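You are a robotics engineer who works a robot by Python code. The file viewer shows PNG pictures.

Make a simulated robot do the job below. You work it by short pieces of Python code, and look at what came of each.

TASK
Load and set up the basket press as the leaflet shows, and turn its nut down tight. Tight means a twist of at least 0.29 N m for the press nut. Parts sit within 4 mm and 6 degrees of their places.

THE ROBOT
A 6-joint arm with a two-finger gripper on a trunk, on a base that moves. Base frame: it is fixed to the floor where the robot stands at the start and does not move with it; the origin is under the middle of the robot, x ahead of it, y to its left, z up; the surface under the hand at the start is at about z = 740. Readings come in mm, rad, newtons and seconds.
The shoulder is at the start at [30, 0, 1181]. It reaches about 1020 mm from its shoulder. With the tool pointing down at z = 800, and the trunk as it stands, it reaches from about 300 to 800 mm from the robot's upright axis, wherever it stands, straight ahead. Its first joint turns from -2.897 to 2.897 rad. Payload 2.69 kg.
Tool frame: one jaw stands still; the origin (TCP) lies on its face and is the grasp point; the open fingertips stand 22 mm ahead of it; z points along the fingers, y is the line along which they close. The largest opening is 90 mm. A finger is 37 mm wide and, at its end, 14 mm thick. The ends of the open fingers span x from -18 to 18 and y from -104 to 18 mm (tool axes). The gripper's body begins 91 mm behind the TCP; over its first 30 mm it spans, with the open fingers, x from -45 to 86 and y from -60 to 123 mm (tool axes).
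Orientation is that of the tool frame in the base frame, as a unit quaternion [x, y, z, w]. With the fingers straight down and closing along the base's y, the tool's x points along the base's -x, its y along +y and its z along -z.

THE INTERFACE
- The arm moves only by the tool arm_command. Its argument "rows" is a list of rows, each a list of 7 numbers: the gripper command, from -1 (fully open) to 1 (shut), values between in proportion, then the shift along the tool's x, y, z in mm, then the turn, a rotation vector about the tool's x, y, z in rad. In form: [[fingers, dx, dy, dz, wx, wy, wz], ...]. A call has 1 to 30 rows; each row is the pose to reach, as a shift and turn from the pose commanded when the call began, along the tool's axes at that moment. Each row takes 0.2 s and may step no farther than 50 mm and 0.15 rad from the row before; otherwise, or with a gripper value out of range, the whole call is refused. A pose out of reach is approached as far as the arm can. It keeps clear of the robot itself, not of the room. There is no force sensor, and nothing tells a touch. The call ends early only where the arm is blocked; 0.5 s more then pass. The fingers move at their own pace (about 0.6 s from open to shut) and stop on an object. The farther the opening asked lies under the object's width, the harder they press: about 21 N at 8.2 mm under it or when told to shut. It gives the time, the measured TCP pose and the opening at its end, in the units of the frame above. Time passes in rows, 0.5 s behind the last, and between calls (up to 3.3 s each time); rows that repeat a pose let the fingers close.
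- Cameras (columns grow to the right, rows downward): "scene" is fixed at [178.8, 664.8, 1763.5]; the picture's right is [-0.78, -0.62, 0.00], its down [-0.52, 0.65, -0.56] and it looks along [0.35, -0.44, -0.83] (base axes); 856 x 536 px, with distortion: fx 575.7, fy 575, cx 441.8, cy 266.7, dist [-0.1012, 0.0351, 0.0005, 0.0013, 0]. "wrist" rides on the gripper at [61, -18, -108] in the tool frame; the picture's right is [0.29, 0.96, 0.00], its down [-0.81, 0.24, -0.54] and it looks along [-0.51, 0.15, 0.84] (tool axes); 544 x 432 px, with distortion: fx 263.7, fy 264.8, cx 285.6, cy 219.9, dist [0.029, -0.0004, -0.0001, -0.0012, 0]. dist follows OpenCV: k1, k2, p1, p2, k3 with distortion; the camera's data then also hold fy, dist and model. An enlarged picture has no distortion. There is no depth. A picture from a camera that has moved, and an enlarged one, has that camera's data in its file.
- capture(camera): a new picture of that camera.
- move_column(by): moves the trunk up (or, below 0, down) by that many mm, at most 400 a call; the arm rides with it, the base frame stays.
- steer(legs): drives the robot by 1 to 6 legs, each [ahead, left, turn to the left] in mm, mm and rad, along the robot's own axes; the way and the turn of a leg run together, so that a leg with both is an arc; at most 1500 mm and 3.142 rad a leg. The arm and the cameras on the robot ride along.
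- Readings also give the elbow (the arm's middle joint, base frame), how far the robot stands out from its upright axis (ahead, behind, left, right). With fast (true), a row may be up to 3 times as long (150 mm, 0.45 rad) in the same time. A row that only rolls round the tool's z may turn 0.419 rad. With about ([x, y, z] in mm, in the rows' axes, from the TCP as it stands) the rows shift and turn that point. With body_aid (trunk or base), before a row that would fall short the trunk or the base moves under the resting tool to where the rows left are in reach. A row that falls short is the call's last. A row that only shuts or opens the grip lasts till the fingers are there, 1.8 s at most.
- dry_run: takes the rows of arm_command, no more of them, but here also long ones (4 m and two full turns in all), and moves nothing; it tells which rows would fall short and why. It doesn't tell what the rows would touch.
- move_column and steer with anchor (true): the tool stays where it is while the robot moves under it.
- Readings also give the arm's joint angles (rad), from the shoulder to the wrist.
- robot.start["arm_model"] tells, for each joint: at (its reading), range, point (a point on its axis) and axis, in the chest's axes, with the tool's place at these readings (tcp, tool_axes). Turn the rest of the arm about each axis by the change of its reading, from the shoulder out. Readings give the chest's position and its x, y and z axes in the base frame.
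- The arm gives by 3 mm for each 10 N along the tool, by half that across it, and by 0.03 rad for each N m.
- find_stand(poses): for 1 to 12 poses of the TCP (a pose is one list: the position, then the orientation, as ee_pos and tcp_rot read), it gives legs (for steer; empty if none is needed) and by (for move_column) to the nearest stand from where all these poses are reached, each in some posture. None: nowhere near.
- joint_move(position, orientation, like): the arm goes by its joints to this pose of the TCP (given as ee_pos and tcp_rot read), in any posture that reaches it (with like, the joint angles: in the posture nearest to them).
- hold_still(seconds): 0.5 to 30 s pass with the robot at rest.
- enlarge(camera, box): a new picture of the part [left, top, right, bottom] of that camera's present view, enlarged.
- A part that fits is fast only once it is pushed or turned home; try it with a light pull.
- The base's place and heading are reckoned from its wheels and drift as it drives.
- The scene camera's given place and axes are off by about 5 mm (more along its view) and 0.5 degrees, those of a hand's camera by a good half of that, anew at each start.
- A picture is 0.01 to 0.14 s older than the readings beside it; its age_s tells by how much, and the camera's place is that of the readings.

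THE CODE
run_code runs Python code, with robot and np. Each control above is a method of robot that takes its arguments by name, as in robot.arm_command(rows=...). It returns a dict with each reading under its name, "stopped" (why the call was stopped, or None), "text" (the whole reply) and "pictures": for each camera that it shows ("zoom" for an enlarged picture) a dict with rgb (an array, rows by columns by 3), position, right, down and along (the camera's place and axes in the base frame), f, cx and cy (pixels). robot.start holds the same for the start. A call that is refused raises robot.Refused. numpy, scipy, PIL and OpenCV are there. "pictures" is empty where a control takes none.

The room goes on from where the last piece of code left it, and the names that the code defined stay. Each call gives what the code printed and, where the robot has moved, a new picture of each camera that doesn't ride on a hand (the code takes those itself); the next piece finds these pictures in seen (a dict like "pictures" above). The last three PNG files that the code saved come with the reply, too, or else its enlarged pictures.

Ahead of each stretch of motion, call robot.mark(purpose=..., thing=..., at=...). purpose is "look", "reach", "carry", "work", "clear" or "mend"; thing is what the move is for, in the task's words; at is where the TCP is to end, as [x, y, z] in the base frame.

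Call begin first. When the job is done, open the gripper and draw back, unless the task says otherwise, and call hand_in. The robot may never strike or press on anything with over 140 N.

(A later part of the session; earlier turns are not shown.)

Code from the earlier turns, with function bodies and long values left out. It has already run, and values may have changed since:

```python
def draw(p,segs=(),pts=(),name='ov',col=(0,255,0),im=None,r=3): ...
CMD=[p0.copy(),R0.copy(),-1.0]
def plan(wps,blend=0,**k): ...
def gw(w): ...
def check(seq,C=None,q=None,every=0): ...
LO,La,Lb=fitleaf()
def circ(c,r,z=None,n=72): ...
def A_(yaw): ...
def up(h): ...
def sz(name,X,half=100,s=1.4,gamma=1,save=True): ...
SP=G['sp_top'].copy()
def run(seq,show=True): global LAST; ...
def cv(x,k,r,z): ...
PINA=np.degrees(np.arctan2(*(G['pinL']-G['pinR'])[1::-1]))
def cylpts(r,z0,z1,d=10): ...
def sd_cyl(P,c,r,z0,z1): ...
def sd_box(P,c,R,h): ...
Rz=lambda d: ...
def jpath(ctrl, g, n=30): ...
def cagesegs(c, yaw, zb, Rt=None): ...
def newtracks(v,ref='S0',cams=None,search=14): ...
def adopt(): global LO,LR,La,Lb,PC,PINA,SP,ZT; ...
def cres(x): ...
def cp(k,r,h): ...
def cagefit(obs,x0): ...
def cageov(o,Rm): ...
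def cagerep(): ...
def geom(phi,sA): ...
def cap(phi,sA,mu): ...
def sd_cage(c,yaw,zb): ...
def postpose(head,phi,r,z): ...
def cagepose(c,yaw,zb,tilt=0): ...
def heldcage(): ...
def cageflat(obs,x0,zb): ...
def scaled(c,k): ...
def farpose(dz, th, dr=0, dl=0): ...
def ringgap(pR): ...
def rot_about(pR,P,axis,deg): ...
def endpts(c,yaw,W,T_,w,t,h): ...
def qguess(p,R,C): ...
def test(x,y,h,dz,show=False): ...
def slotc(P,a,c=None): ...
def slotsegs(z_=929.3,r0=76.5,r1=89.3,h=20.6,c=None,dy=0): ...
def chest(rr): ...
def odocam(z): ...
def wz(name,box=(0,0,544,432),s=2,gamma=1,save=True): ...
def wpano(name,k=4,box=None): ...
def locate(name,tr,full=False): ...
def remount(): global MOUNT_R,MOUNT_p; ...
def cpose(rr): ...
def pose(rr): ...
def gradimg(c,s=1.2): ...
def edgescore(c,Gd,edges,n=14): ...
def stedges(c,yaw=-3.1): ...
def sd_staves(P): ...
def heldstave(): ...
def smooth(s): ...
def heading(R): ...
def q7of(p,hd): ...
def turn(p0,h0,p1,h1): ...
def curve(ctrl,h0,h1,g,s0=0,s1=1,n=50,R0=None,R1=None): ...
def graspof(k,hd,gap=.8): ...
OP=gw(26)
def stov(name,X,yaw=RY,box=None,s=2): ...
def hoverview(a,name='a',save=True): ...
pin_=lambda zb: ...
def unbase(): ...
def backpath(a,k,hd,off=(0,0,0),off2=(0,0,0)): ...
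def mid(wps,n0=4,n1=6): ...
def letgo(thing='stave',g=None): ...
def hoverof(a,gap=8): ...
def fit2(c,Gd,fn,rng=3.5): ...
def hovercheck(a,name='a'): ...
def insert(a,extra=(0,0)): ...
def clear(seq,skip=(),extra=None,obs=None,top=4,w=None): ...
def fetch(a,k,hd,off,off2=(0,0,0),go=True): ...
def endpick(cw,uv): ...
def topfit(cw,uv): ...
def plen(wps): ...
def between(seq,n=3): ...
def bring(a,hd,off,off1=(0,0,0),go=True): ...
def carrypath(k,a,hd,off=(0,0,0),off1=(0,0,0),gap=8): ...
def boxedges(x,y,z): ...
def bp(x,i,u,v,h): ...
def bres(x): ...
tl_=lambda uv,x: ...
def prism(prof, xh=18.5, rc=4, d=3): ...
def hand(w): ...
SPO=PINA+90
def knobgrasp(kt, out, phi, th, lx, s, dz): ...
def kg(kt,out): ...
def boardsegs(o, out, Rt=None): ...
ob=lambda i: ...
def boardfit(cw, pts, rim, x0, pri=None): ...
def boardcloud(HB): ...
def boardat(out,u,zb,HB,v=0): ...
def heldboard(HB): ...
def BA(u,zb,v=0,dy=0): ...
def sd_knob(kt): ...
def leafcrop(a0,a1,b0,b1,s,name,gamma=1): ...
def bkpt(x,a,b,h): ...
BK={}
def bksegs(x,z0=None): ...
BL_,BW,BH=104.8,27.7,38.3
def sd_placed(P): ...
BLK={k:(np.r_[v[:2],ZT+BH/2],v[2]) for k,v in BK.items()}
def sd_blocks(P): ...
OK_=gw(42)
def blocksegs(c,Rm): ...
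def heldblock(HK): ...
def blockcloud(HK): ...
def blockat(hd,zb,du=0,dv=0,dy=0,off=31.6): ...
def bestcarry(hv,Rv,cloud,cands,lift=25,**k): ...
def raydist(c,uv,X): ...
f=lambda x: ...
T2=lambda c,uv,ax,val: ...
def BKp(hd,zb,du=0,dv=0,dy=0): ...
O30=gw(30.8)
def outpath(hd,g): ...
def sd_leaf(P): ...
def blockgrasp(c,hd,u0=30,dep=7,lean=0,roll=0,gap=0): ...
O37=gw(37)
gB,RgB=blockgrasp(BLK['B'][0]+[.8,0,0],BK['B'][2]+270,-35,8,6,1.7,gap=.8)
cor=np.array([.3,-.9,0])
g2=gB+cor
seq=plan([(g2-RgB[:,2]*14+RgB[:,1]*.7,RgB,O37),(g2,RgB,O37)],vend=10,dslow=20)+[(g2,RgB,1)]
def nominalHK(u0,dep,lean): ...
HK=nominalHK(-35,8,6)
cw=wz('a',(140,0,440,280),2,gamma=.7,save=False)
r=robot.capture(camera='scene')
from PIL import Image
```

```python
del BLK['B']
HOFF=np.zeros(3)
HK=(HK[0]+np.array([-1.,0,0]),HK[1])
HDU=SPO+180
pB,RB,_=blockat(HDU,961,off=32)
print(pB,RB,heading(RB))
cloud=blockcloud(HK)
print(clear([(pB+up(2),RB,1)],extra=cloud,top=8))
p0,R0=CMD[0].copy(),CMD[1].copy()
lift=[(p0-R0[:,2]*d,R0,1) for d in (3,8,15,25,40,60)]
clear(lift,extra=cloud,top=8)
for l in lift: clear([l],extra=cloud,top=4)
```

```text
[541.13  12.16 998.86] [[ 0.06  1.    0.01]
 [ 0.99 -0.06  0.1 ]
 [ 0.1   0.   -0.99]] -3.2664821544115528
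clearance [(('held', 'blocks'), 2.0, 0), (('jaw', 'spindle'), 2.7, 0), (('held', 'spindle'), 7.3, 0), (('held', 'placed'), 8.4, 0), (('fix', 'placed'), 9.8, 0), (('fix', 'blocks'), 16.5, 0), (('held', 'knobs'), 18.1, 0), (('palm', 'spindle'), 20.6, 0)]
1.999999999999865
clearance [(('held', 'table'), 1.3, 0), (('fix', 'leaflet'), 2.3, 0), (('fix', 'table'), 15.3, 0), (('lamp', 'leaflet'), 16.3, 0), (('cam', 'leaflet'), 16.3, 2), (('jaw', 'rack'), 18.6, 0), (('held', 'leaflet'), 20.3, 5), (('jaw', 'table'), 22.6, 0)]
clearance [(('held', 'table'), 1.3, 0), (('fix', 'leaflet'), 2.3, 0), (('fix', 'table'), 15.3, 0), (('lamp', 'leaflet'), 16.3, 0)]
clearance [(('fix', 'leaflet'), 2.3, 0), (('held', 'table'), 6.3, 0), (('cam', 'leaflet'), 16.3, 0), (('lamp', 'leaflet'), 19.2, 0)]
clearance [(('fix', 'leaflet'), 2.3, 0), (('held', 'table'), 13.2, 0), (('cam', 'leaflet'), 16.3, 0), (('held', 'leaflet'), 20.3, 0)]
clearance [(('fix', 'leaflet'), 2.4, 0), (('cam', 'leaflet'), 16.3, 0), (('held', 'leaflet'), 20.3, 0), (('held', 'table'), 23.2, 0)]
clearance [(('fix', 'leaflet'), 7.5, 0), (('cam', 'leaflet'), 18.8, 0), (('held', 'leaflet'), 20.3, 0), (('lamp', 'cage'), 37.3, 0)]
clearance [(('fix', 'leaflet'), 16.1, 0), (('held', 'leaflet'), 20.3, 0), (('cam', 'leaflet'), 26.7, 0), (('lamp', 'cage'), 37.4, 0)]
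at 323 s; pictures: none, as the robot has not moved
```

```python
hv=pB+up(12)+A_(HDU)*2.5+A_(HDU+90)*-3
p1=p0-R0[:,2]*45
cands=[]
for c1,c2,c3,s0,s1 in [((-15,20,130),(620,90,1050),(35,-5,25),.15,.85),((-10,10,150),(630,70,1060),(40,-8,25),.2,.85),((-15,15,120),(630,100,1070),(35,-12,30),.2,.8),((-20,20,150),(610,60,1060),(25,-10,30),.25,.85)]:
    wps=[(p1,R0,1)]+curve([p1,p1+np.array(c1),np.array(c2),hv+np.array(c3),hv],heading(R0),heading(RB),1,s0,s1,R0=R0,R1=RB)
    seq=plan(wps,v=44,vstart=12,dstart=12,acc=10,vend=8,dslow=10);print(len(seq),plen(wps).round(),end=' ')
    clear(between(seq)[15:],extra=cloud,top=5);cands.append(seq)
for s in cands[0]: print(s[0].round(),round(heading(s[1])))
check(cands[0])
```

```text
20 390.0 clearance [(('held', 'placed'), 6.2, 24), (('jaw', 'spindle'), 6.5, 44), (('held', 'spindle'), 9.7, 44), (('held', 'blocks'), 12.0, 44), (('fix', 'placed'), 17.2, 44)]
21 398.0 clearance [(('held', 'placed'), 6.2, 44), (('jaw', 'spindle'), 6.5, 47), (('held', 'spindle'), 9.7, 47), (('held', 'blocks'), 12.0, 47), (('fix', 'placed'), 17.2, 47)]
21 400.0 clearance [(('jaw', 'spindle'), 6.5, 47), (('held', 'placed'), 6.7, 45), (('held', 'spindle'), 9.7, 47), (('held', 'blocks'), 12.0, 47), (('fix', 'placed'), 17.2, 47)]
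21 396.0 clearance [(('jaw', 'spindle'), 6.5, 47), (('held', 'placed'), 7.2, 45), (('held', 'spindle'), 9.7, 47), (('held', 'blocks'), 12.0, 47), (('fix', 'placed'), 17.2, 47)]
[694. 166. 784.] -90
[693. 165. 798.] -90
[691. 164. 820.] -90
[686. 167. 852.] -90
[678. 164. 889.] -87
[671. 158. 913.] -79
[665. 151. 932.] -72
[659. 143. 947.] -64
[652. 135. 961.] -57
[646. 125. 974.] -49
[639. 115. 985.] -41
[631. 104. 996.] -34
[ 623.   92. 1005.] -26
[ 614.   77. 1014.] -19
[ 602.   60. 1021.] -11
[ 587.   40. 1026.] -5
[ 570.   21. 1025.] -3
[ 556.   11. 1019.] -3
[ 549.    9. 1014.] -3
[ 543.    9. 1011.] -3
n 20 ik err 0.0000 max dq [0.05 0.08 0.04 0.02 0.04 0.16] qmin [0.14 0.52 1.63 0.11 0.34 1.  ] qmax [0.53 1.06 1.93 0.16 0.8  2.91] end [0.53 0.52 1.93 0.14 0.74 1.  ]
at 323 s; pictures: none, as the robot has not moved
```

```python
hv=pB+up(17)+A_(HDU)*2+A_(HDU+90)*-3
wps=[(p1,R0,1)]+curve([p1,p1+np.array((-10,10,150)),np.array((630,70,1070)),hv+np.array((35,-10,28)),hv],heading(R0),heading(RB),1,.2,.85,R0=R0,R1=RB)
seq=plan(wps,v=44,vstart=10,dstart=12,acc=10,vend=8,dslow=10,w=.13)
clear(between(seq)[15:],extra=cloud,top=5)
robot.mark(purpose='carry',thing='upper block',at=list(pB))
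rr=run(seq[:4])
if rr['grip_width']>25.5 and not rr['stopped']:
    rr=run(seq[4:])
z=wz('b3h',s=2,gamma=.7,save=False)
```

```text
clearance [(('jaw', 'spindle'), 6.3, 50), (('held', 'spindle'), 9.2, 50), (('held', 'placed'), 10.6, 49), (('held', 'blocks'), 17.0, 50), (('held', 'leaflet'), 19.0, 1)]
t 324.4 n 4 pos [690.95 166.29 839.66] err [ 2.08  1.34 -1.47] [-2.  3.  1.] cum [ 2.08  1.34 -1.47] [-2.  3.  1.] grip 26.8 q [0.14 0.94 1.7  0.11 0.4  2.91]
t 328.5 n 18 pos [ 544.05    9.89 1015.45] err [ 1.1   0.84 -0.42] [-2.  1. -7.] cum [ 1.1   0.84 -0.42] [-2.  1. -7.] grip 26.8 q [0.52 0.51 1.93 0.14 0.75 1.01]
at 328 s; pictures: scene, 776_zoom.png
```

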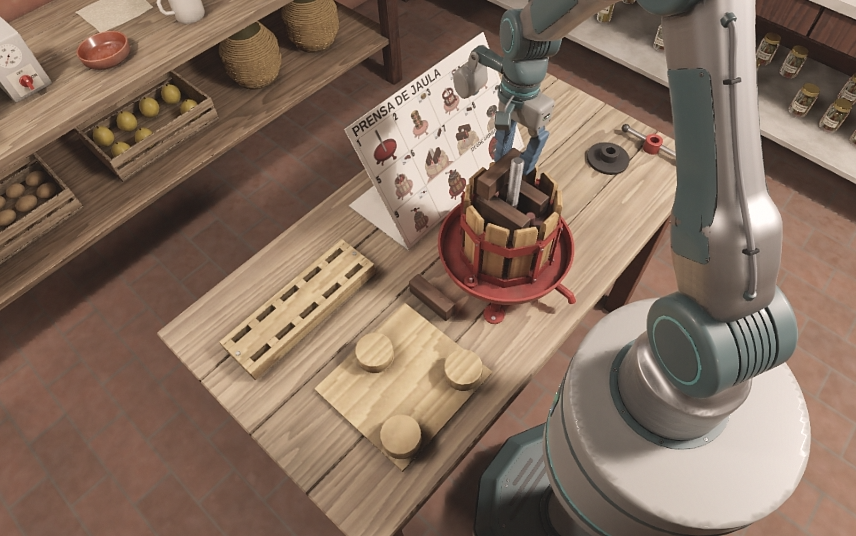

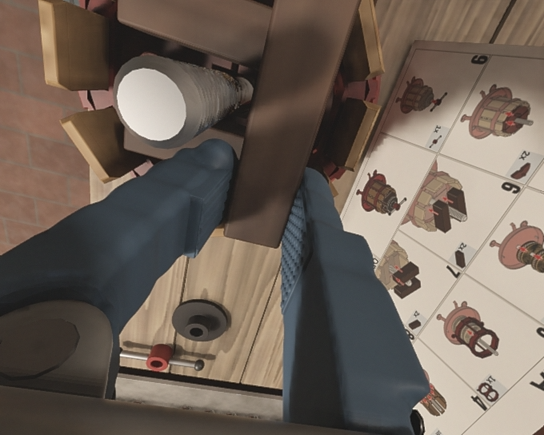

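```python
z=wz('b3h',box=(60,0,420,290),s=2,gamma=.6,save=False)
low=blocksegs(BLK['L1'][0],Rz(BLK['L1'][1]))[:1]+blocksegs(BLK['L2'][0],Rz(BLK['L2'][1]))[:1]
im=draw(z,heldblock(HK),name=None)
im=draw(z,low+[circ(np.r_[SP[:2],1058.6],8),circ(np.r_[SP[:2],1055.6],11)],name='ovw',col=(255,255,0),im=im)
s=sz('b3s',np.r_[SP[:2],990],half=95,s=1.4,gamma=.7,save=False)
im=draw(s,heldblock(HK),name=None)
im=draw(s,low,name='ovs',col=(255,255,0),im=im)
print(z['rgb'].shape,s['rgb'].shape)
```

```text
(870, 1088, 3) (751, 1198, 3)
at 328 s; pictures: ovw.png, ovs.png
```

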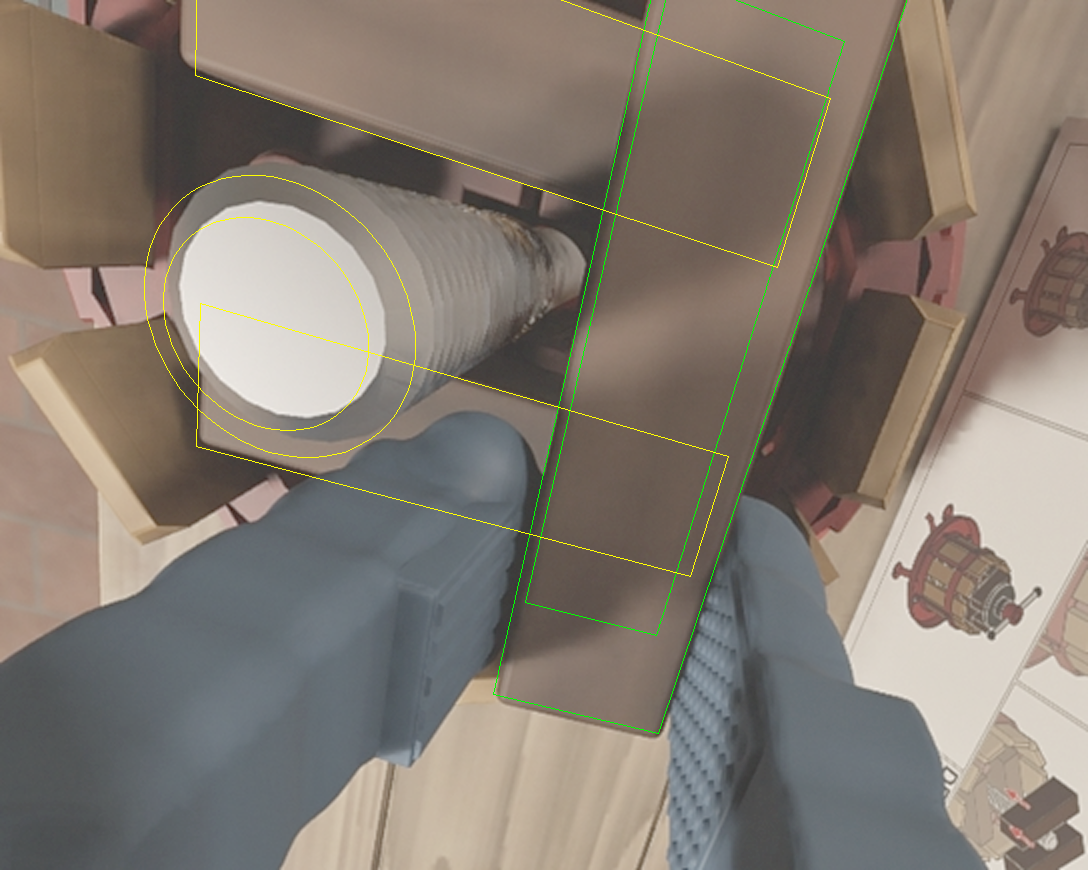

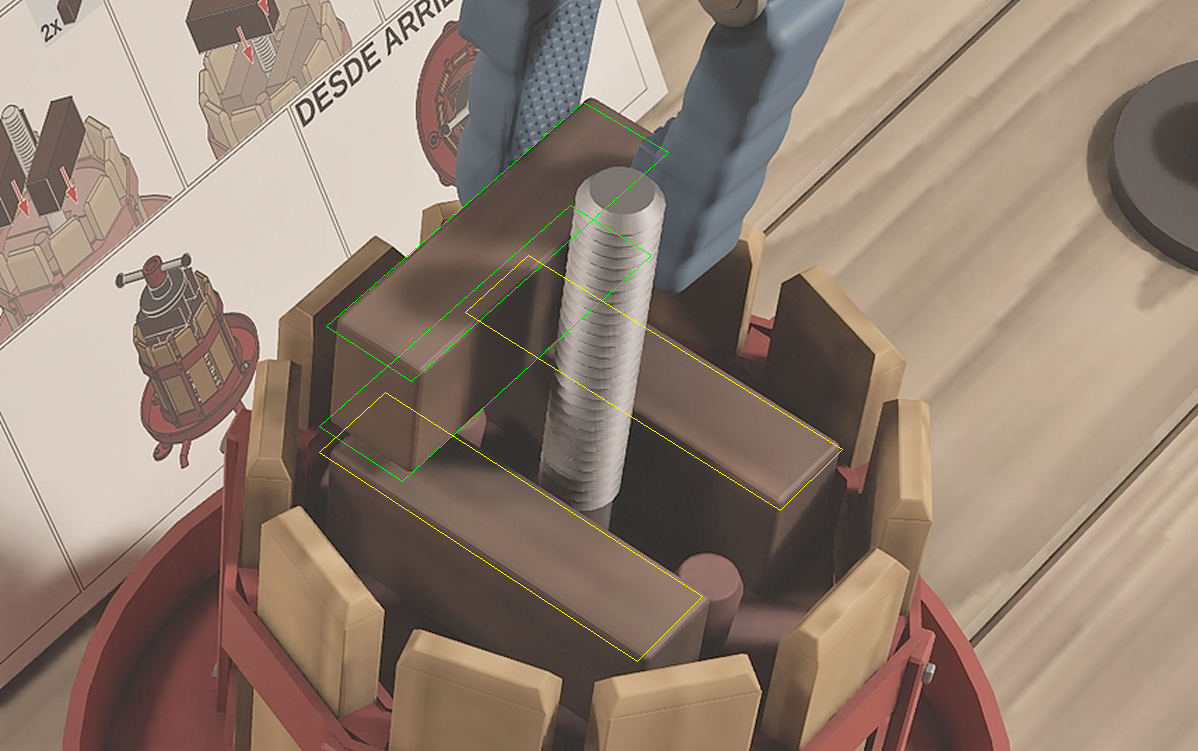

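```python
pB,RB,_=blockat(HDU,961,du=-.2,off=31.8)
seq=[(pB+up(9)+A_(HDU)*.5+A_(HDU+90)*-.8,RB,1),(pB+up(3),RB,1),(pB+up(-.3),RB,1)]
clear(between(seq),extra=cloud,top=5)
robot.mark(purpose='carry',thing='upper block',at=list(pB))
rr=run(seq)
z=wz('b3d',box=(60,0,420,290),s=2,gamma=.6,save=False)
im=draw(z,heldblock(HK),name=None)
im=draw(z,low+[circ(np.r_[SP[:2],1058.6],8),circ(np.r_[SP[:2],1055.6],11)],name='ovw',col=(255,255,0),im=im)
s=sz('b3s',np.r_[SP[:2],990],half=95,s=1.4,gamma=.7,save=False)
tgtF=blocksegs(np.r_[SP[:2],961+BH/2]+A_(HDU)*32,Rz(PINA));tgtN=blocksegs(np.r_[SP[:2],961+BH/2]-A_(HDU)*32,Rz(PINA))
im=draw(s,tgtF,name='ovs')
```

```text
clearance [(('held', 'blocks'), -0.3, 8), (('jaw', 'spindle'), 2.8, 5), (('held', 'spindle'), 7.0, 5), (('fix', 'placed'), 7.7, 8), (('held', 'placed'), 8.2, 3)]
t 329.4 n 3 pos [ 540.51   12.28 1000.95] err [-0.4   0.31  2.39] [1. 6. 3.] cum [-0.4   0.31  2.39] [1. 6. 3.] grip 26.8 q [0.52 0.54 1.94 0.14 0.72 1.  ]
at 329 s; pictures: scene, ovw.png, ovs.png
```

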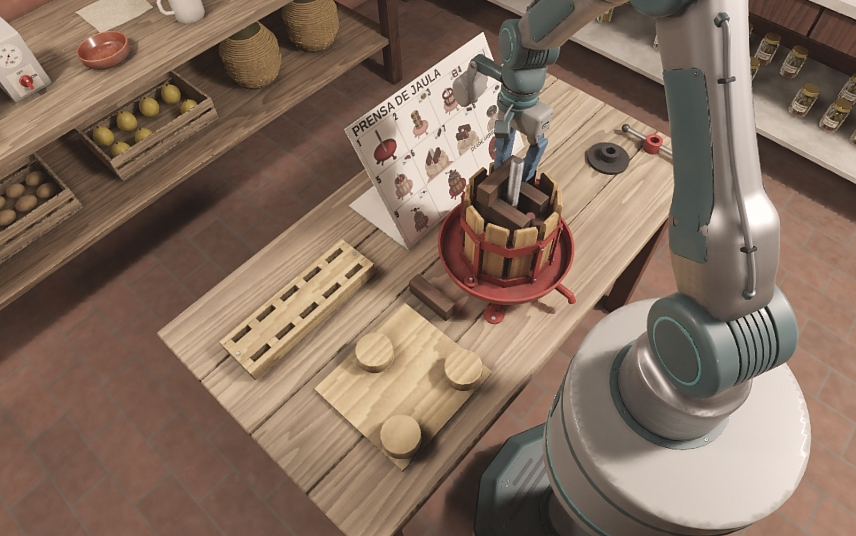

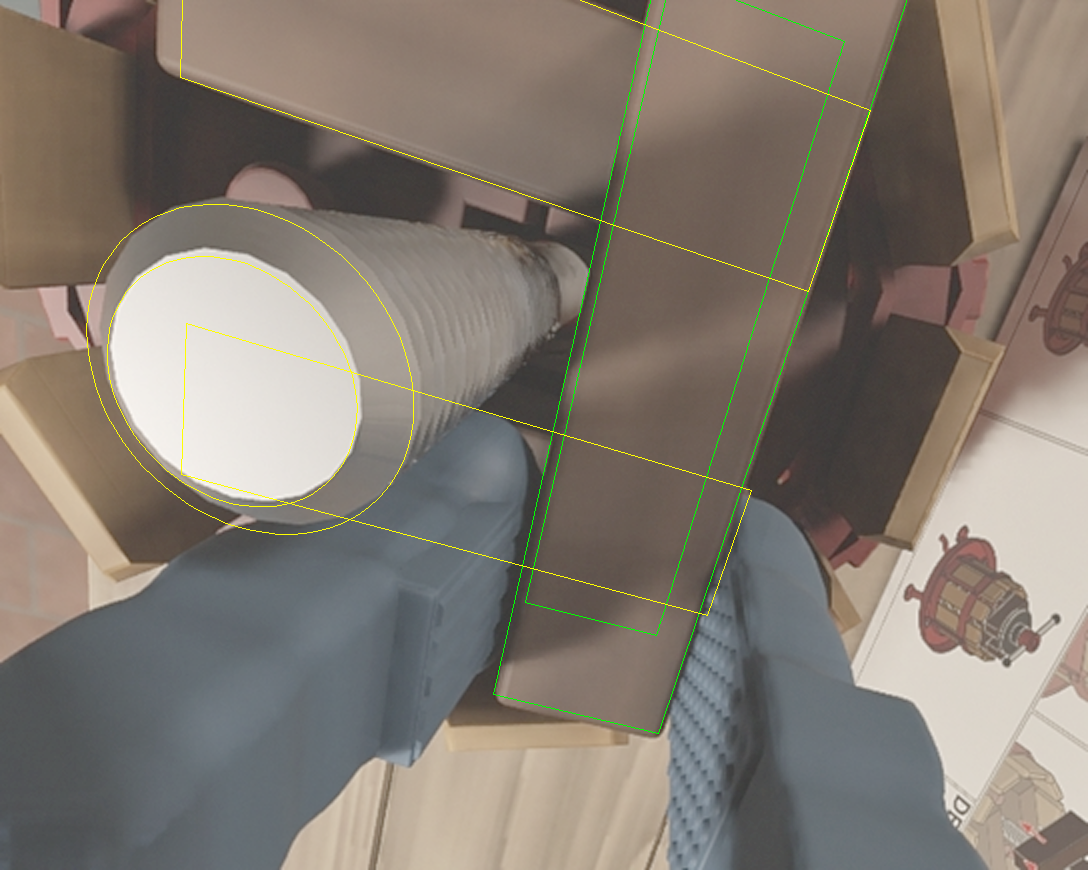

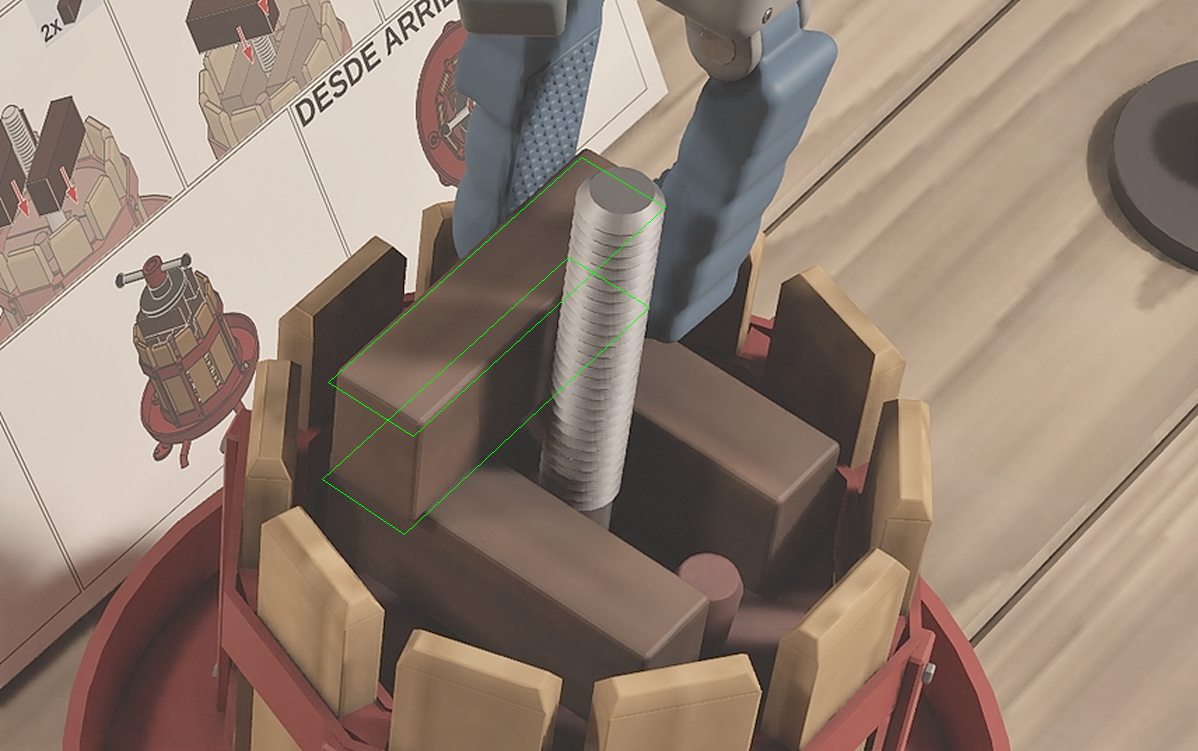

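```python
BLK['U1']=(np.r_[SP[:2],962.5+BH/2]+A_(HDU)*31.8+A_(HDU+90)*-.8,PINA)
cA=BLK['A'][0];hdA=BK['A'][2]+90
for lean,dep,u0 in[(15,10,-34),(10,9,-34),(6,8,-35),(10,9,-36)]:
    pA,RA=blockgrasp(cA,hdA,u0,dep,lean,0,1)
    print(lean,dep,u0,pA,end=' ');clear([(pA-RA[:,2]*d,RA,gw(37)) for d in np.arange(0,200,5)],top=6)
    HKa=nominalHK(u0,dep,lean);HK_=HK;HK=HKa
    pN,RN,_=blockat(HDU,962.5,off=-32);HK=HK_
    print('   place',pN,end=' ');clear([(pN+up(d),RN,1) for d in (0.5,5,15,30)],extra=blockcloud(HKa),top=6,w=27)
print(O30,O37,OK_,OP)
```

```text
15 10 -34 [596.43 227.17 775.04] clearance [(('fix', 'blocks'), 1.0, 4), (('jaw', 'pan'), 6.0, 0), (('jaw', 'blocks'), 6.3, 2), (('fix', 'table'), 7.9, 0), (('jaw', 'table'), 14.1, 0), (('palm', 'pan'), 24.9, 0)]
   place [477.16  14.66 998.04] clearance [(('held', 'blocks'), 2.0, 0), (('fix', 'spindle'), 4.7, 0), (('held', 'spindle'), 7.3, 0), (('held', 'placed'), 8.7, 0), (('jaw', 'placed'), 10.1, 0), (('fix', 'blocks'), 11.7, 0)]
10 9 -34 [595.8  227.23 776.18] clearance [(('fix', 'blocks'), 1.0, 3), (('jaw', 'pan'), 4.2, 0), (('jaw', 'blocks'), 6.3, 0), (('fix', 'table'), 10.2, 0), (('jaw', 'table'), 16.3, 0), (('palm', 'pan'), 23.8, 0)]
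   place [477.2   15.3  999.19] clearance [(('held', 'blocks'), 2.0, 0), (('fix', 'spindle'), 4.9, 0), (('held', 'spindle'), 7.3, 0), (('held', 'placed'), 8.7, 0), (('jaw', 'placed'), 12.1, 0), (('fix', 'blocks'), 14.3, 0)]
6 8 -35 [596.28 227.19 777.25] clearance [(('fix', 'blocks'), 1.0, 2), (('jaw', 'pan'), 3.4, 0), (('jaw', 'blocks'), 6.3, 1), (('fix', 'table'), 12.3, 0), (('jaw', 'table'), 18.3, 0), (('palm', 'pan'), 23.4, 0)]
   place [ 477.17   14.82 1000.26] clearance [(('held', 'blocks'), 2.0, 0), (('fix', 'spindle'), 5.9, 0), (('held', 'spindle'), 7.3, 0), (('held', 'placed'), 8.7, 0), (('jaw', 'placed'), 13.6, 0), (('fix', 'blocks'), 16.6, 0)]
10 9 -36 [597.79 227.05 776.18] clearance [(('fix', 'blocks'), 1.0, 3), (('jaw', 'pan'), 5.3, 0), (('jaw', 'blocks'), 6.3, 0), (('fix', 'table'), 10.2, 0), (('jaw', 'table'), 16.3, 0), (('palm', 'pan'), 24.4, 0)]
   place [477.09  13.3  999.19] clearance [(('held', 'blocks'), 2.0, 0), (('fix', 'spindle'), 6.8, 0), (('held', 'spindle'), 7.3, 0), (('held', 'placed'), 8.7, 0), (('jaw', 'placed'), 11.6, 0), (('fix', 'blocks'), 14.6, 0)]
0.3155555555555556 0.1777777777777778 0.06666666666666665 0.4222222222222223
at 329 s; pictures: none, as the robot has not moved
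```

```python
pA,RA=blockgrasp(cA,hdA,-35,10,15,0,1)
hvA=pA-RA[:,2]*48+A_(hdA)*1.5
p0,R0=CMD[0].copy(),CMD[1].copy();v_,u_=A_(HDU),A_(HDU+90)
G37=gw(37)
o1=p0+up(9)+v_*1.0-u_*1.2;o2=p0+up(32)+v_*2.5-u_*3
cands=[]
for c1,c2,c3,s0,s1 in [((25,-5,45),(650,120,1080),(30,0,130),.1,.7),((35,-5,35),(640,150,1060),(35,0,140),.1,.7),((45,0,40),(620,200,1050),(35,0,130),.1,.65),((45,0,30),(610,220,1040),(30,0,120),.1,.65)]:
    wps=[(o1,R0,O30),(o2,R0,O30)]+curve([o2,o2+np.array(c1),np.array(c2),hvA+np.array(c3),hvA],heading(R0),heading(RA),G37,s0,s1,R0=R0,R1=RA)
    seq=plan(wps,v=46,vstart=14,dstart=12,acc=12,vend=12,dslow=10,w=.14);print(len(seq),plen(wps).round(),end=' ')
    clear(between(seq)[9:],top=5);cands.append(seq)
for s in cands[2]: print(s[0].round(),round(heading(s[1])),s[2])
check(cands[2])
```

```text
20 428.0 clearance [(('jaw', 'spindle'), 2.1, 0), (('jaw', 'pan'), 14.3, 50), (('fix', 'blocks'), 19.6, 50), (('jaw', 'blocks'), 26.1, 18), (('jaw', 'placed'), 29.6, 25)]
20 423.0 clearance [(('jaw', 'spindle'), 1.2, 0), (('jaw', 'pan'), 14.3, 50), (('fix', 'blocks'), 19.6, 50), (('jaw', 'blocks'), 22.6, 15), (('jaw', 'placed'), 30.8, 25)]
20 425.0 clearance [(('jaw', 'spindle'), -1.3, 0), (('jaw', 'pan'), 14.3, 50), (('fix', 'blocks'), 19.6, 50), (('jaw', 'blocks'), 20.9, 18), (('jaw', 'placed'), 32.8, 27)]
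20 417.0 clearance [(('jaw', 'spindle'), -2.8, 0), (('jaw', 'blocks'), 13.5, 18), (('jaw', 'pan'), 14.3, 50), (('fix', 'blocks'), 19.6, 50), (('jaw', 'placed'), 27.2, 26)]
[ 542.   11. 1007.] -3 0.3155555555555556
[ 543.    9. 1023.] -3 0.3155555555555556
[ 558.   16. 1041.] -3 0.1777777777777778
[ 576.   43. 1048.] 0 0.1777777777777778
[ 585.   65. 1047.] 8 0.1777777777777778
[ 592.   82. 1044.] 16 0.1777777777777778
[ 597.   97. 1039.] 23 0.1777777777777778
[ 602.  112. 1034.] 31 0.1777777777777778
[ 606.  125. 1029.] 39 0.1777777777777778
[ 610.  138. 1022.] 47 0.1777777777777778
[ 613.  151. 1013.] 55 0.1777777777777778
[ 617.  164. 1004.] 62 0.1777777777777778
[620. 176. 992.] 70 0.1777777777777778
[623. 189. 976.] 78 0.1777777777777778
[625. 205. 950.] 85 0.1777777777777778
[625. 219. 908.] 85 0.1777777777777778
[620. 225. 870.] 85 0.1777777777777778
[615. 227. 844.] 85 0.1777777777777778
[612. 227. 829.] 85 0.1777777777777778
[610. 227. 821.] 85 0.1777777777777778
n 20 ik err 0.0001 max dq [0.06 0.07 0.04 0.03 0.07 0.1 ] qmin [0.03 0.49 1.66 0.01 0.73 0.02] qmax [0.52 1.   1.94 0.14 0.98 1.04] end [0.03 1.   1.67 0.02 0.73 0.04]
at 329 s; pictures: none, as the robot has not moved
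```

```python
o1=p0+up(10)+v_*1.0-u_*1.5;o2=p0+up(30)+v_*3-u_*6
cv=curve([o2,o2+np.array((35,-18,35)),np.array((650,120,1060)),hvA+np.array((32,0,135)),hvA],heading(R0),heading(RA),G37,.12,.7,R0=R0,R1=RA)
wps=[(o1,R0,O30),(o2,R0,O30)]+[(p,R,O30 if i<12 else g) for i,(p,R,g) in enumerate(cv)]
seq=plan(wps,v=46,vstart=14,dstart=12,acc=12,vend=12,dslow=10,w=.14);print(len(seq),plen(wps).round())
m=clear(between(seq)[6:],top=5)
for s_ in seq[:6]: print(s_[0].round(),round(heading(s_[1])),s_[2])
if m>3:
    rr=letgo('upper block',O30)
    robot.mark(purpose='clear',thing='upper block',at=list(seq[2][0]))
    rr=run(seq[:3]) if False else None
    robot.mark(purpose='reach',thing='upper block',at=list(pA))
    rr=run(seq)
    z=wz('b4h',s=2,gamma=.6,save=False)
    draw(z,blocksegs(cA,Rz(BLK['A'][1])),name='ovw')
    s=sz('b3s2',np.r_[SP[:2],990],half=95,s=1.4,gamma=.7,save=False)
    tgtF=blocksegs(np.r_[SP[:2],962.5+BH/2]+A_(HDU)*32,Rz(PINA))
    im=draw(s,tgtF,name='ovs')
```

```text
20 423.0
clearance [(('jaw', 'spindle'), 8.5, 0), (('fix', 'blocks'), 8.7, 0), (('jaw', 'blocks'), 9.7, 0), (('jaw', 'pan'), 14.3, 53), (('jaw', 'placed'), 25.3, 27)]
[ 542.   11. 1006.] -3 0.3155555555555556
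[ 543.    7. 1022.] -3 0.3155555555555556
[ 559.    7. 1040.] -3 0.3155555555555556
[ 584.   31. 1046.] -1 0.1777777777777778
[ 597.   53. 1043.] 6 0.1777777777777778
[ 606.   71. 1038.] 14 0.1777777777777778
t 330.7 n 1 pos [540.17  12.6  997.71] err [-0.75  0.63 -0.85] [ 1. -6.  2.] cum [-0.75  0.63 -0.85] [ 1. -6.  2.] grip 31.3 q [0.52 0.54 1.95 0.15 0.7  0.98]
t 335.9 n 20 pos [610.68 228.36 821.42] err [0.74 0.88 0.02] [ 2. -3.  2.] cum [0.74 0.88 0.02] [ 2. -3.  2.] grip 37.1 q [0.03 0.99 1.68 0.03 0.73 0.04]
at 336 s; pictures: scene, ovw.png, ovs.png
```

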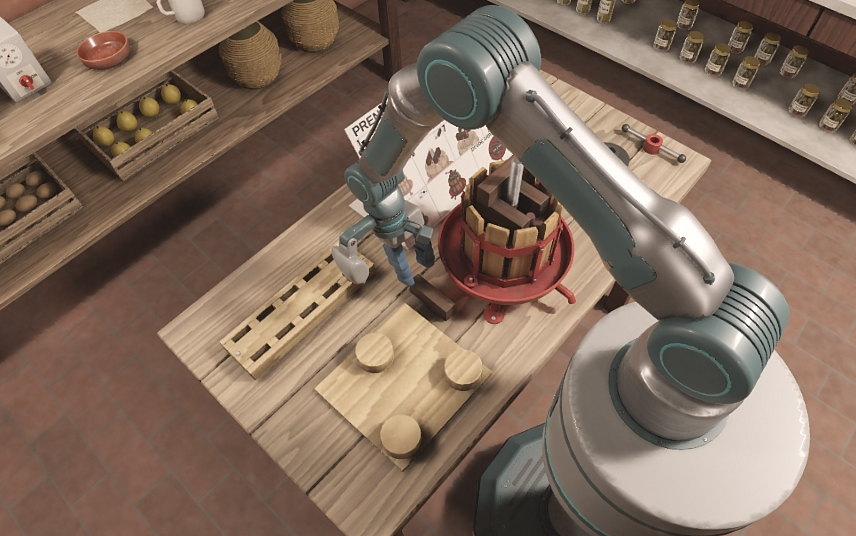

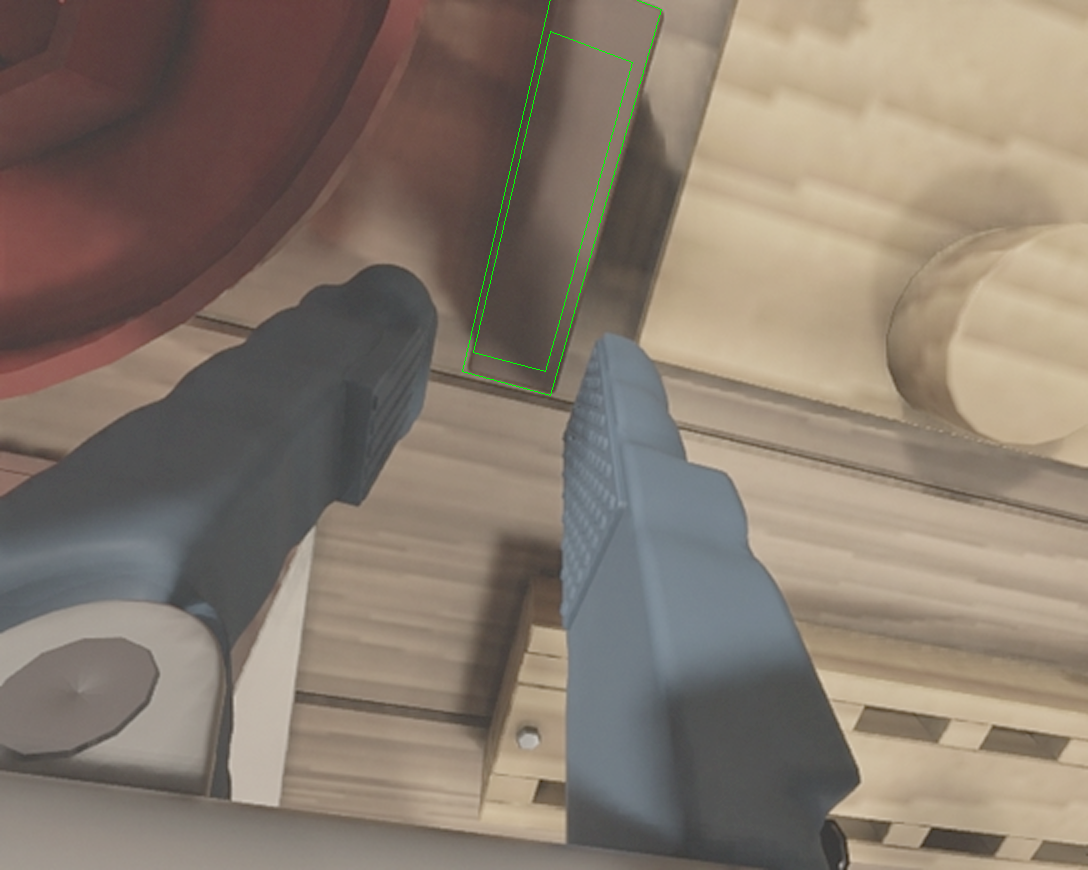

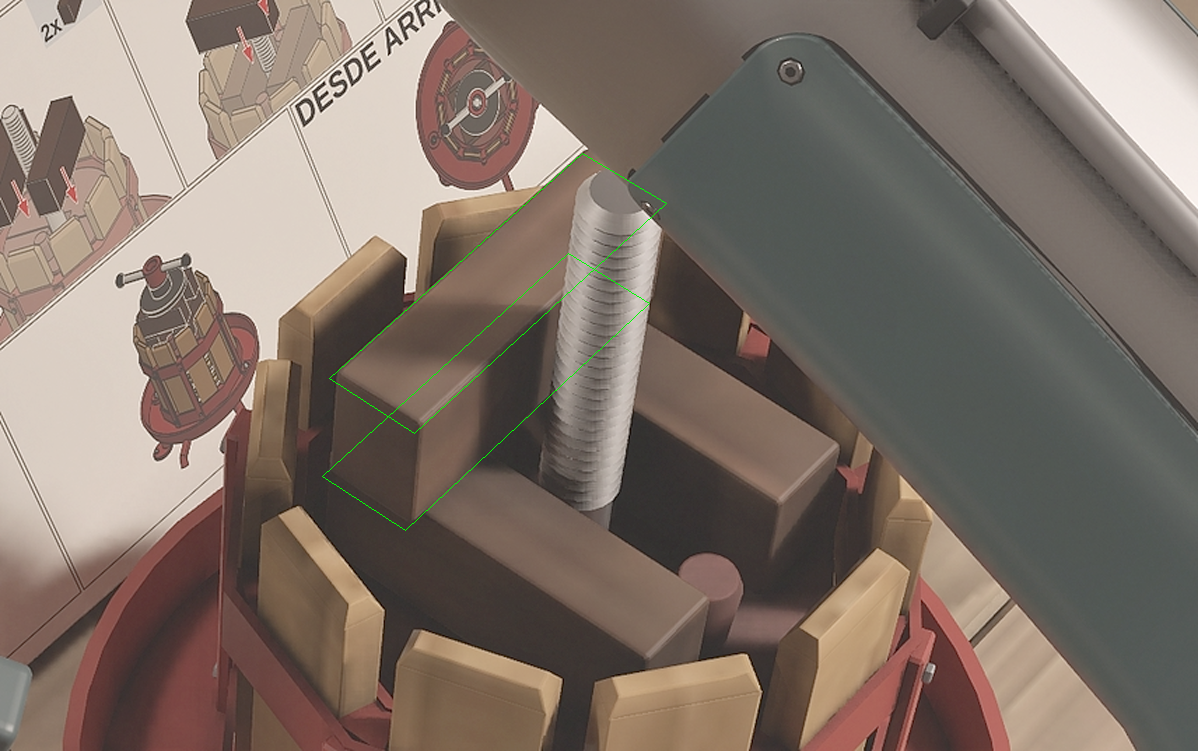

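```python
pA,RA=blockgrasp(cA,hdA,-35,10,15,0,.8)
wps=[(pA-RA[:,2]*10+A_(hdA)*1,RA,G37),(pA,RA,G37)]
seq=plan(wps,v=24,vstart=14,acc=12,vend=6,dslow=6)
clear(between(seq),top=4);print(len(seq))
robot.mark(purpose='reach',thing='upper block',at=list(pA))
rr=run(seq)
rr=run([(pA-A_(hdA)*.5,RA,1)])
HK=nominalHK(-35,10,15)
z=wz('b4g',s=2,gamma=.6,save=False)
draw(z,heldblock(HK),name='ovw')
```

```text
clearance [(('fix', 'blocks'), 0.8, 14), (('jaw', 'blocks'), 5.5, 8), (('jaw', 'pan'), 6.4, 14), (('fix', 'table'), 7.9, 14)]
5
t 337.3 n 5 pos [598.02 227.18 775.38] err [0.61 0.29 0.35] [ 2. -2.  3.] cum [0.61 0.29 0.35] [ 2. -2.  3.] grip 37.1 q [0.03 1.07 1.68 0.03 0.65 0.03]
t 338.1 n 1 pos [597.5  227.25 775.16] err [0.13 0.87 0.12] [ 3. -1.  2.] cum [0.13 0.87 0.12] [ 3. -1.  2.] grip 27.0 q [0.03 1.07 1.68 0.03 0.65 0.03]
at 338 s; pictures: scene, ovw.png
```

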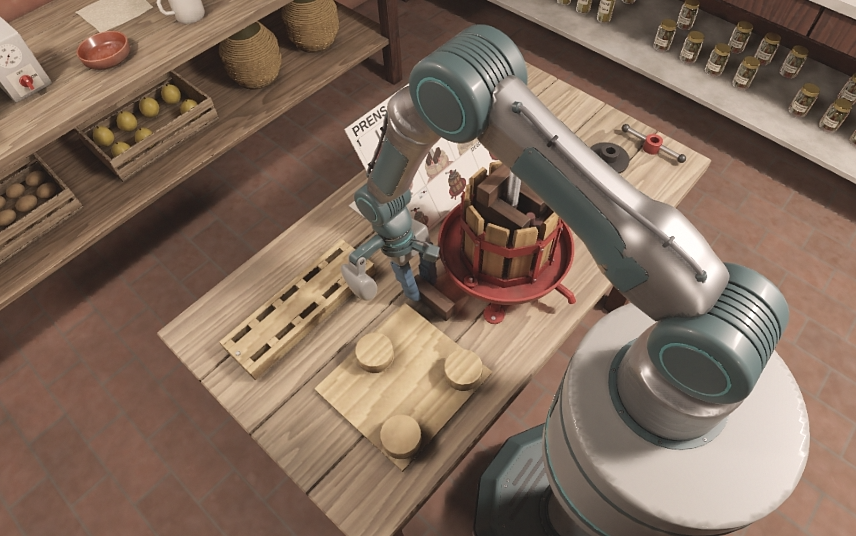

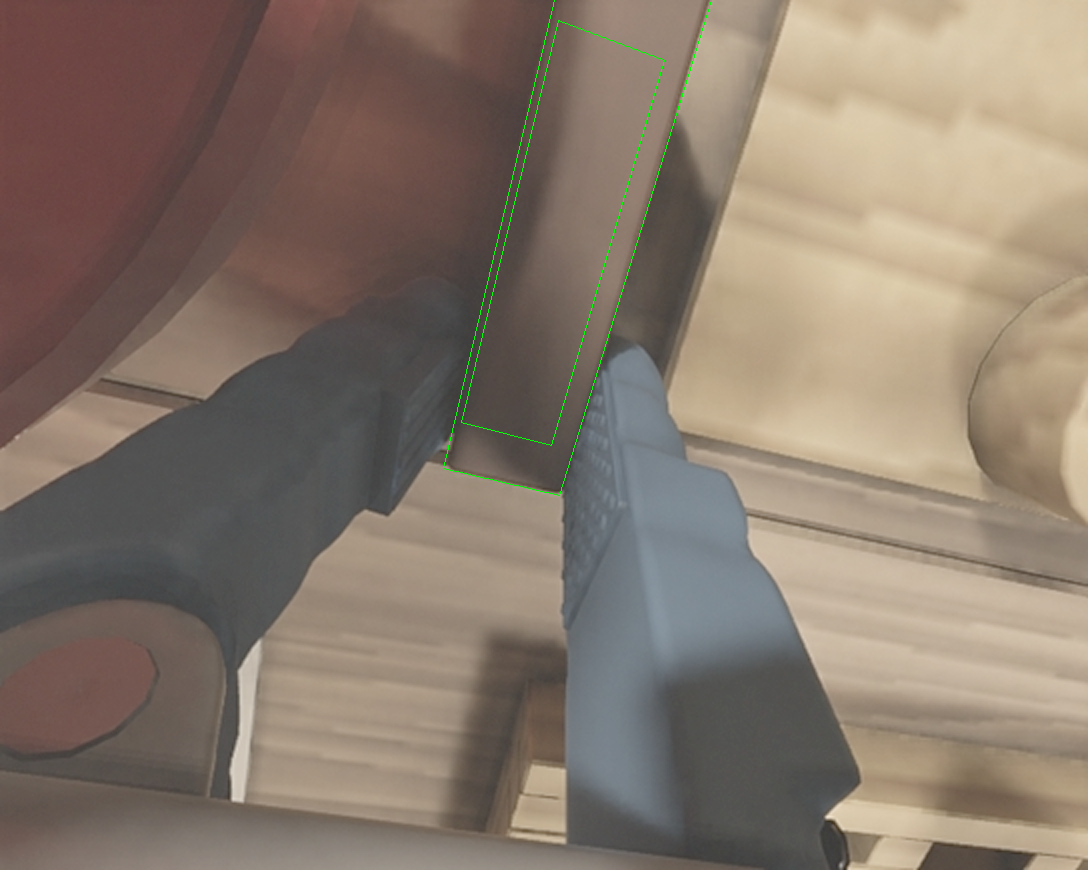

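```python
del BLK['A']
cloud=blockcloud(HK)
pN,RN,_=blockat(HDU,962.5,off=-32)
p0,R0=CMD[0].copy(),CMD[1].copy()
hv=pN+up(17)-v_*2-u_*2
p1=p0+up(40)+A_(hdA)*2
cands=[]
for c1,c2,c3,s0,s1 in [((0,15,200),(520,200,1090),(-60,-10,35),.25,.8),((0,10,230),(480,170,1080),(-55,-15,25),.3,.8),((0,10,260),(440,150,1060),(-50,-20,20),.3,.8),((0,10,280),(430,130,1060),(-45,-25,20),.3,.75)]:
    wps=[(p1,R0,1)]+curve([p1,p1+np.array(c1),np.array(c2),hv+np.array(c3),hv],heading(R0),heading(RN),1,s0,s1,R0=R0,R1=RN)
    seq=plan(wps,v=44,vstart=10,dstart=12,acc=10,vend=8,dslow=10,w=.13);print(len(seq),plen(wps).round(),end=' ')
    clear(between(seq)[6:],extra=cloud,top=5);cands.append(seq)
for s_ in cands[2]: print(s_[0].round(),round(heading(s_[1])))
check(cands[2])
```

```text
24 487.0 clearance [(('fix', 'spindle'), -0.7, 51), (('held', 'spindle'), 9.2, 65), (('jaw', 'pan'), 11.9, 0), (('held', 'placed'), 12.2, 64), (('held', 'blocks'), 18.5, 65)]
24 484.0 clearance [(('fix', 'spindle'), 2.7, 51), (('held', 'spindle'), 9.2, 65), (('held', 'placed'), 11.9, 63), (('jaw', 'pan'), 12.1, 0), (('held', 'blocks'), 18.5, 65)]
24 486.0 clearance [(('fix', 'spindle'), 8.2, 65), (('held', 'spindle'), 9.2, 65), (('held', 'placed'), 11.5, 63), (('jaw', 'pan'), 12.1, 0), (('held', 'blocks'), 18.5, 65)]
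25 491.0 clearance [(('fix', 'spindle'), 8.2, 68), (('held', 'spindle'), 9.2, 68), (('held', 'placed'), 11.5, 66), (('jaw', 'pan'), 11.9, 0), (('held', 'blocks'), 18.5, 68)]
[597. 227. 782.] 85
[597. 227. 793.] 85
[598. 228. 812.] 85
[597. 229. 841.] 85
[593. 228. 879.] 85
[585. 224. 921.] 85
[572. 216. 958.] 82
[562. 209. 977.] 75
[553. 202. 991.] 68
[ 545.  195. 1002.] 61
[ 536.  187. 1011.] 54
[ 527.  178. 1019.] 47
[ 519.  169. 1025.] 40
[ 510.  159. 1030.] 33
[ 501.  148. 1035.] 26
[ 493.  136. 1038.] 19
[ 484.  122. 1040.] 12
[ 474.  106. 1042.] 5
[ 464.   84. 1041.] -2
[ 454.   51. 1037.] -3
[ 453.   25. 1029.] -3
[ 462.   12. 1022.] -3
[ 469.   10. 1017.] -3
[ 475.   12. 1015.] -3
n 24 ik err 0.0000 max dq [0.08 0.09 0.05 0.03 0.05 0.07] qmin [0.03 0.33 1.68 0.02 0.65 0.04] qmax [0.69 1.07 2.2  0.33 0.89 0.8 ] end [0.67 0.46 2.06 0.3  0.79 0.73]
at 338 s; pictures: none, as the robot has not moved
```

```python
wps=[(p1,R0,1)]+curve([p1,p1+np.array((0,10,280)),np.array((420,130,1060)),hv+np.array((-52,-25,20)),hv],heading(R0),heading(RN),1,.3,.78,R0=R0,R1=RN)
seq=plan(wps,v=42,vstart=10,dstart=12,acc=10,vend=8,dslow=10,w=.13)
b=between(seq);m=clear(b[15:-9],extra=cloud,top=4);m2=clear(b[-9:],extra=cloud,top=4);print(len(seq))
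if m>12 and m2>7:
    robot.mark(purpose='carry',thing='upper block',at=list(pN))
    rr=run(seq[:4])
    if rr['grip_width']>25.5 and not rr['stopped']:
        rr=run(seq[4:])
    z=wz('b4h2',box=(100,0,460,290),s=2,gamma=.6,save=False)
    im=draw(z,heldblock(HK),name=None)
    U1=blocksegs(BLK['U1'][0],Rz(PINA))
    im=draw(z,U1[:1]+[circ(np.r_[SP[:2],1058.6],8),circ(np.r_[SP[:2],1055.6],11)],name='ovw',col=(255,255,0),im=im)
    s=sz('b4s',np.r_[SP[:2],990],half=95,s=1.4,gamma=.7,save=False)
    im=draw(s,heldblock(HK),name=None)
    im=draw(s,U1,name='ovs',col=(255,255,0),im=im)
```

```text
clearance [(('fix', 'spindle'), 13.9, 44), (('held', 'placed'), 19.6, 22), (('jaw', 'placed'), 27.2, 16), (('held', 'spindle'), 31.5, 43)]
clearance [(('fix', 'spindle'), 8.2, 8), (('held', 'spindle'), 9.2, 8), (('held', 'placed'), 11.3, 6), (('held', 'blocks'), 18.5, 8)]
25
t 339.5 n 4 pos [598.35 229.39 840.15] err [ 1.49  0.5  -1.11] [4. 0. 0.] cum [ 1.49  0.5  -1.11] [4. 0. 0.] grip 27.0 q [0.03 0.94 1.74 0.03 0.72 0.04]
t 344.9 n 21 pos [ 475.49   11.61 1015.17] err [ 0.49 -0.17  0.13] [ 1. -0.  3.] cum [ 0.49 -0.17  0.13] [ 1. -0.  3.] grip 27.0 q [0.67 0.46 2.06 0.3  0.8  0.73]
at 345 s; pictures: scene, ovw.png, ovs.png
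```

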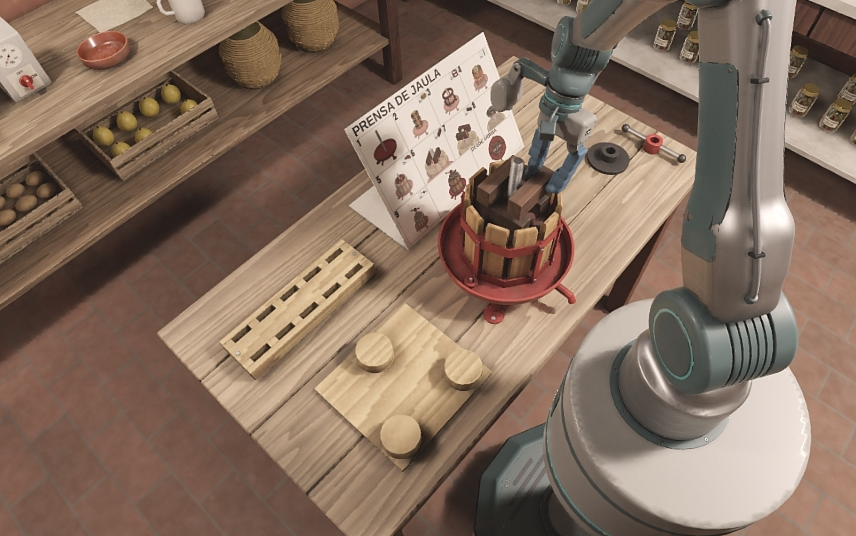

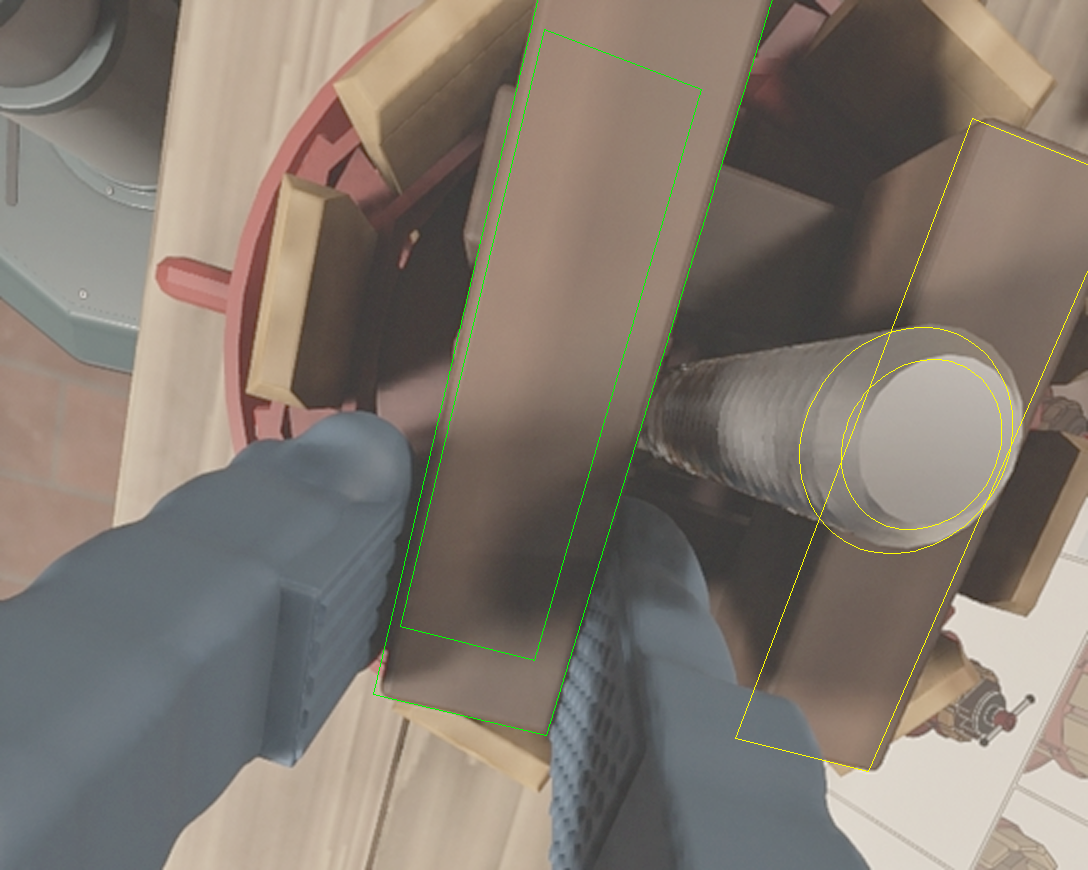

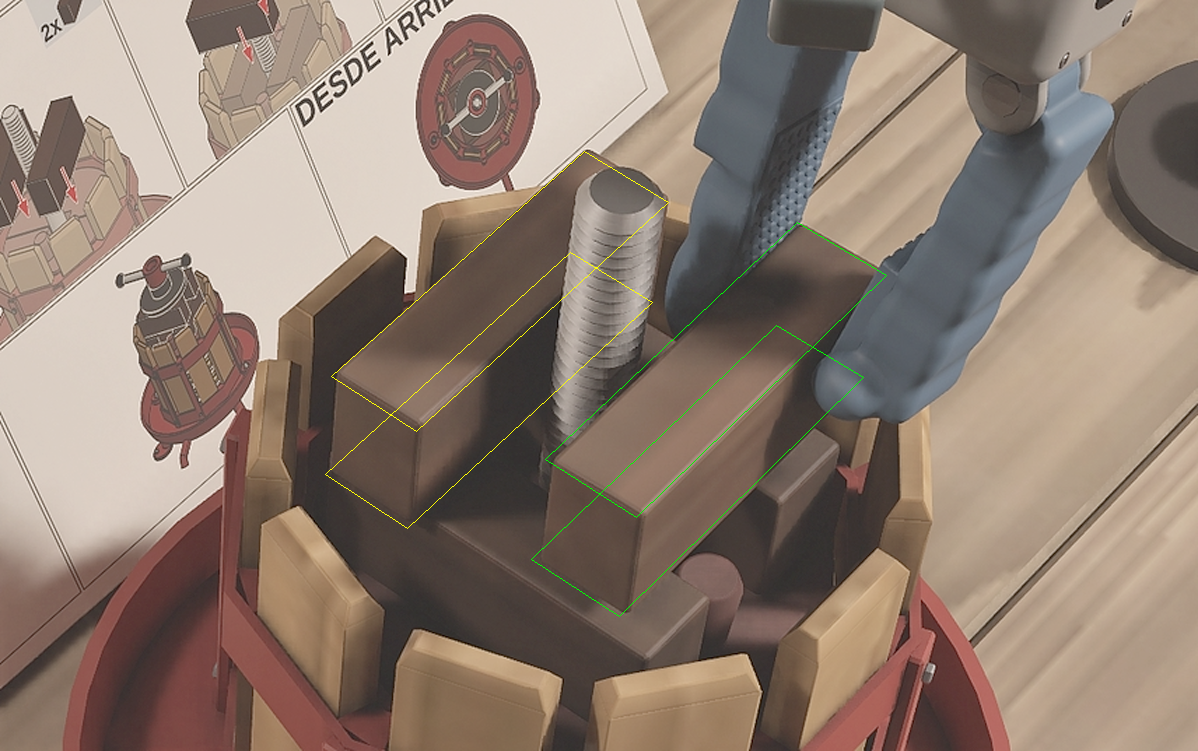

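```python
pN,RN,_=blockat(HDU,962.5,du=.6,off=-31.4)
seq=[(pN+up(9)-v_*.6-u_*.6,RN,1),(pN+up(3),RN,1),(pN+up(-.5),RN,1)]
clear(between(seq),extra=cloud,top=5)
robot.mark(purpose='carry',thing='upper block',at=list(pN))
rr=run(seq)
z=wz('b4d',box=(100,0,460,290),s=2,gamma=.6,save=False)
tgtN=blocksegs(np.r_[SP[:2],962.5+BH/2]-A_(HDU)*32,Rz(PINA))
im=draw(z,tgtN[:1]+tgtF[:1]+[circ(np.r_[SP[:2],1058.6],8),circ(np.r_[SP[:2],1055.6],11)],name='ovw')
s=sz('b4s',np.r_[SP[:2],990],half=95,s=1.4,gamma=.7,save=False)
im=draw(s,tgtN+tgtF,name='ovs')
w=sz('wn1',np.array([445,-395,750.]),half=110,s=1.6,gamma=.8,save=True)
```

```text
clearance [(('held', 'blocks'), 1.0, 8), (('fix', 'spindle'), 4.8, 5), (('held', 'spindle'), 6.6, 5), (('held', 'placed'), 8.9, 4), (('jaw', 'placed'), 9.3, 8)]
t 345.7 n 3 pos [ 477.86   14.63 1000.03] err [0.12 0.4  2.49] [5. 0. 4.] cum [0.12 0.4  2.49] [5. 0. 4.] grip 27.0 q [0.66 0.49 2.06 0.32 0.77 0.72]
at 346 s; pictures: scene, ovw.png, ovs.png, wn1.png
```

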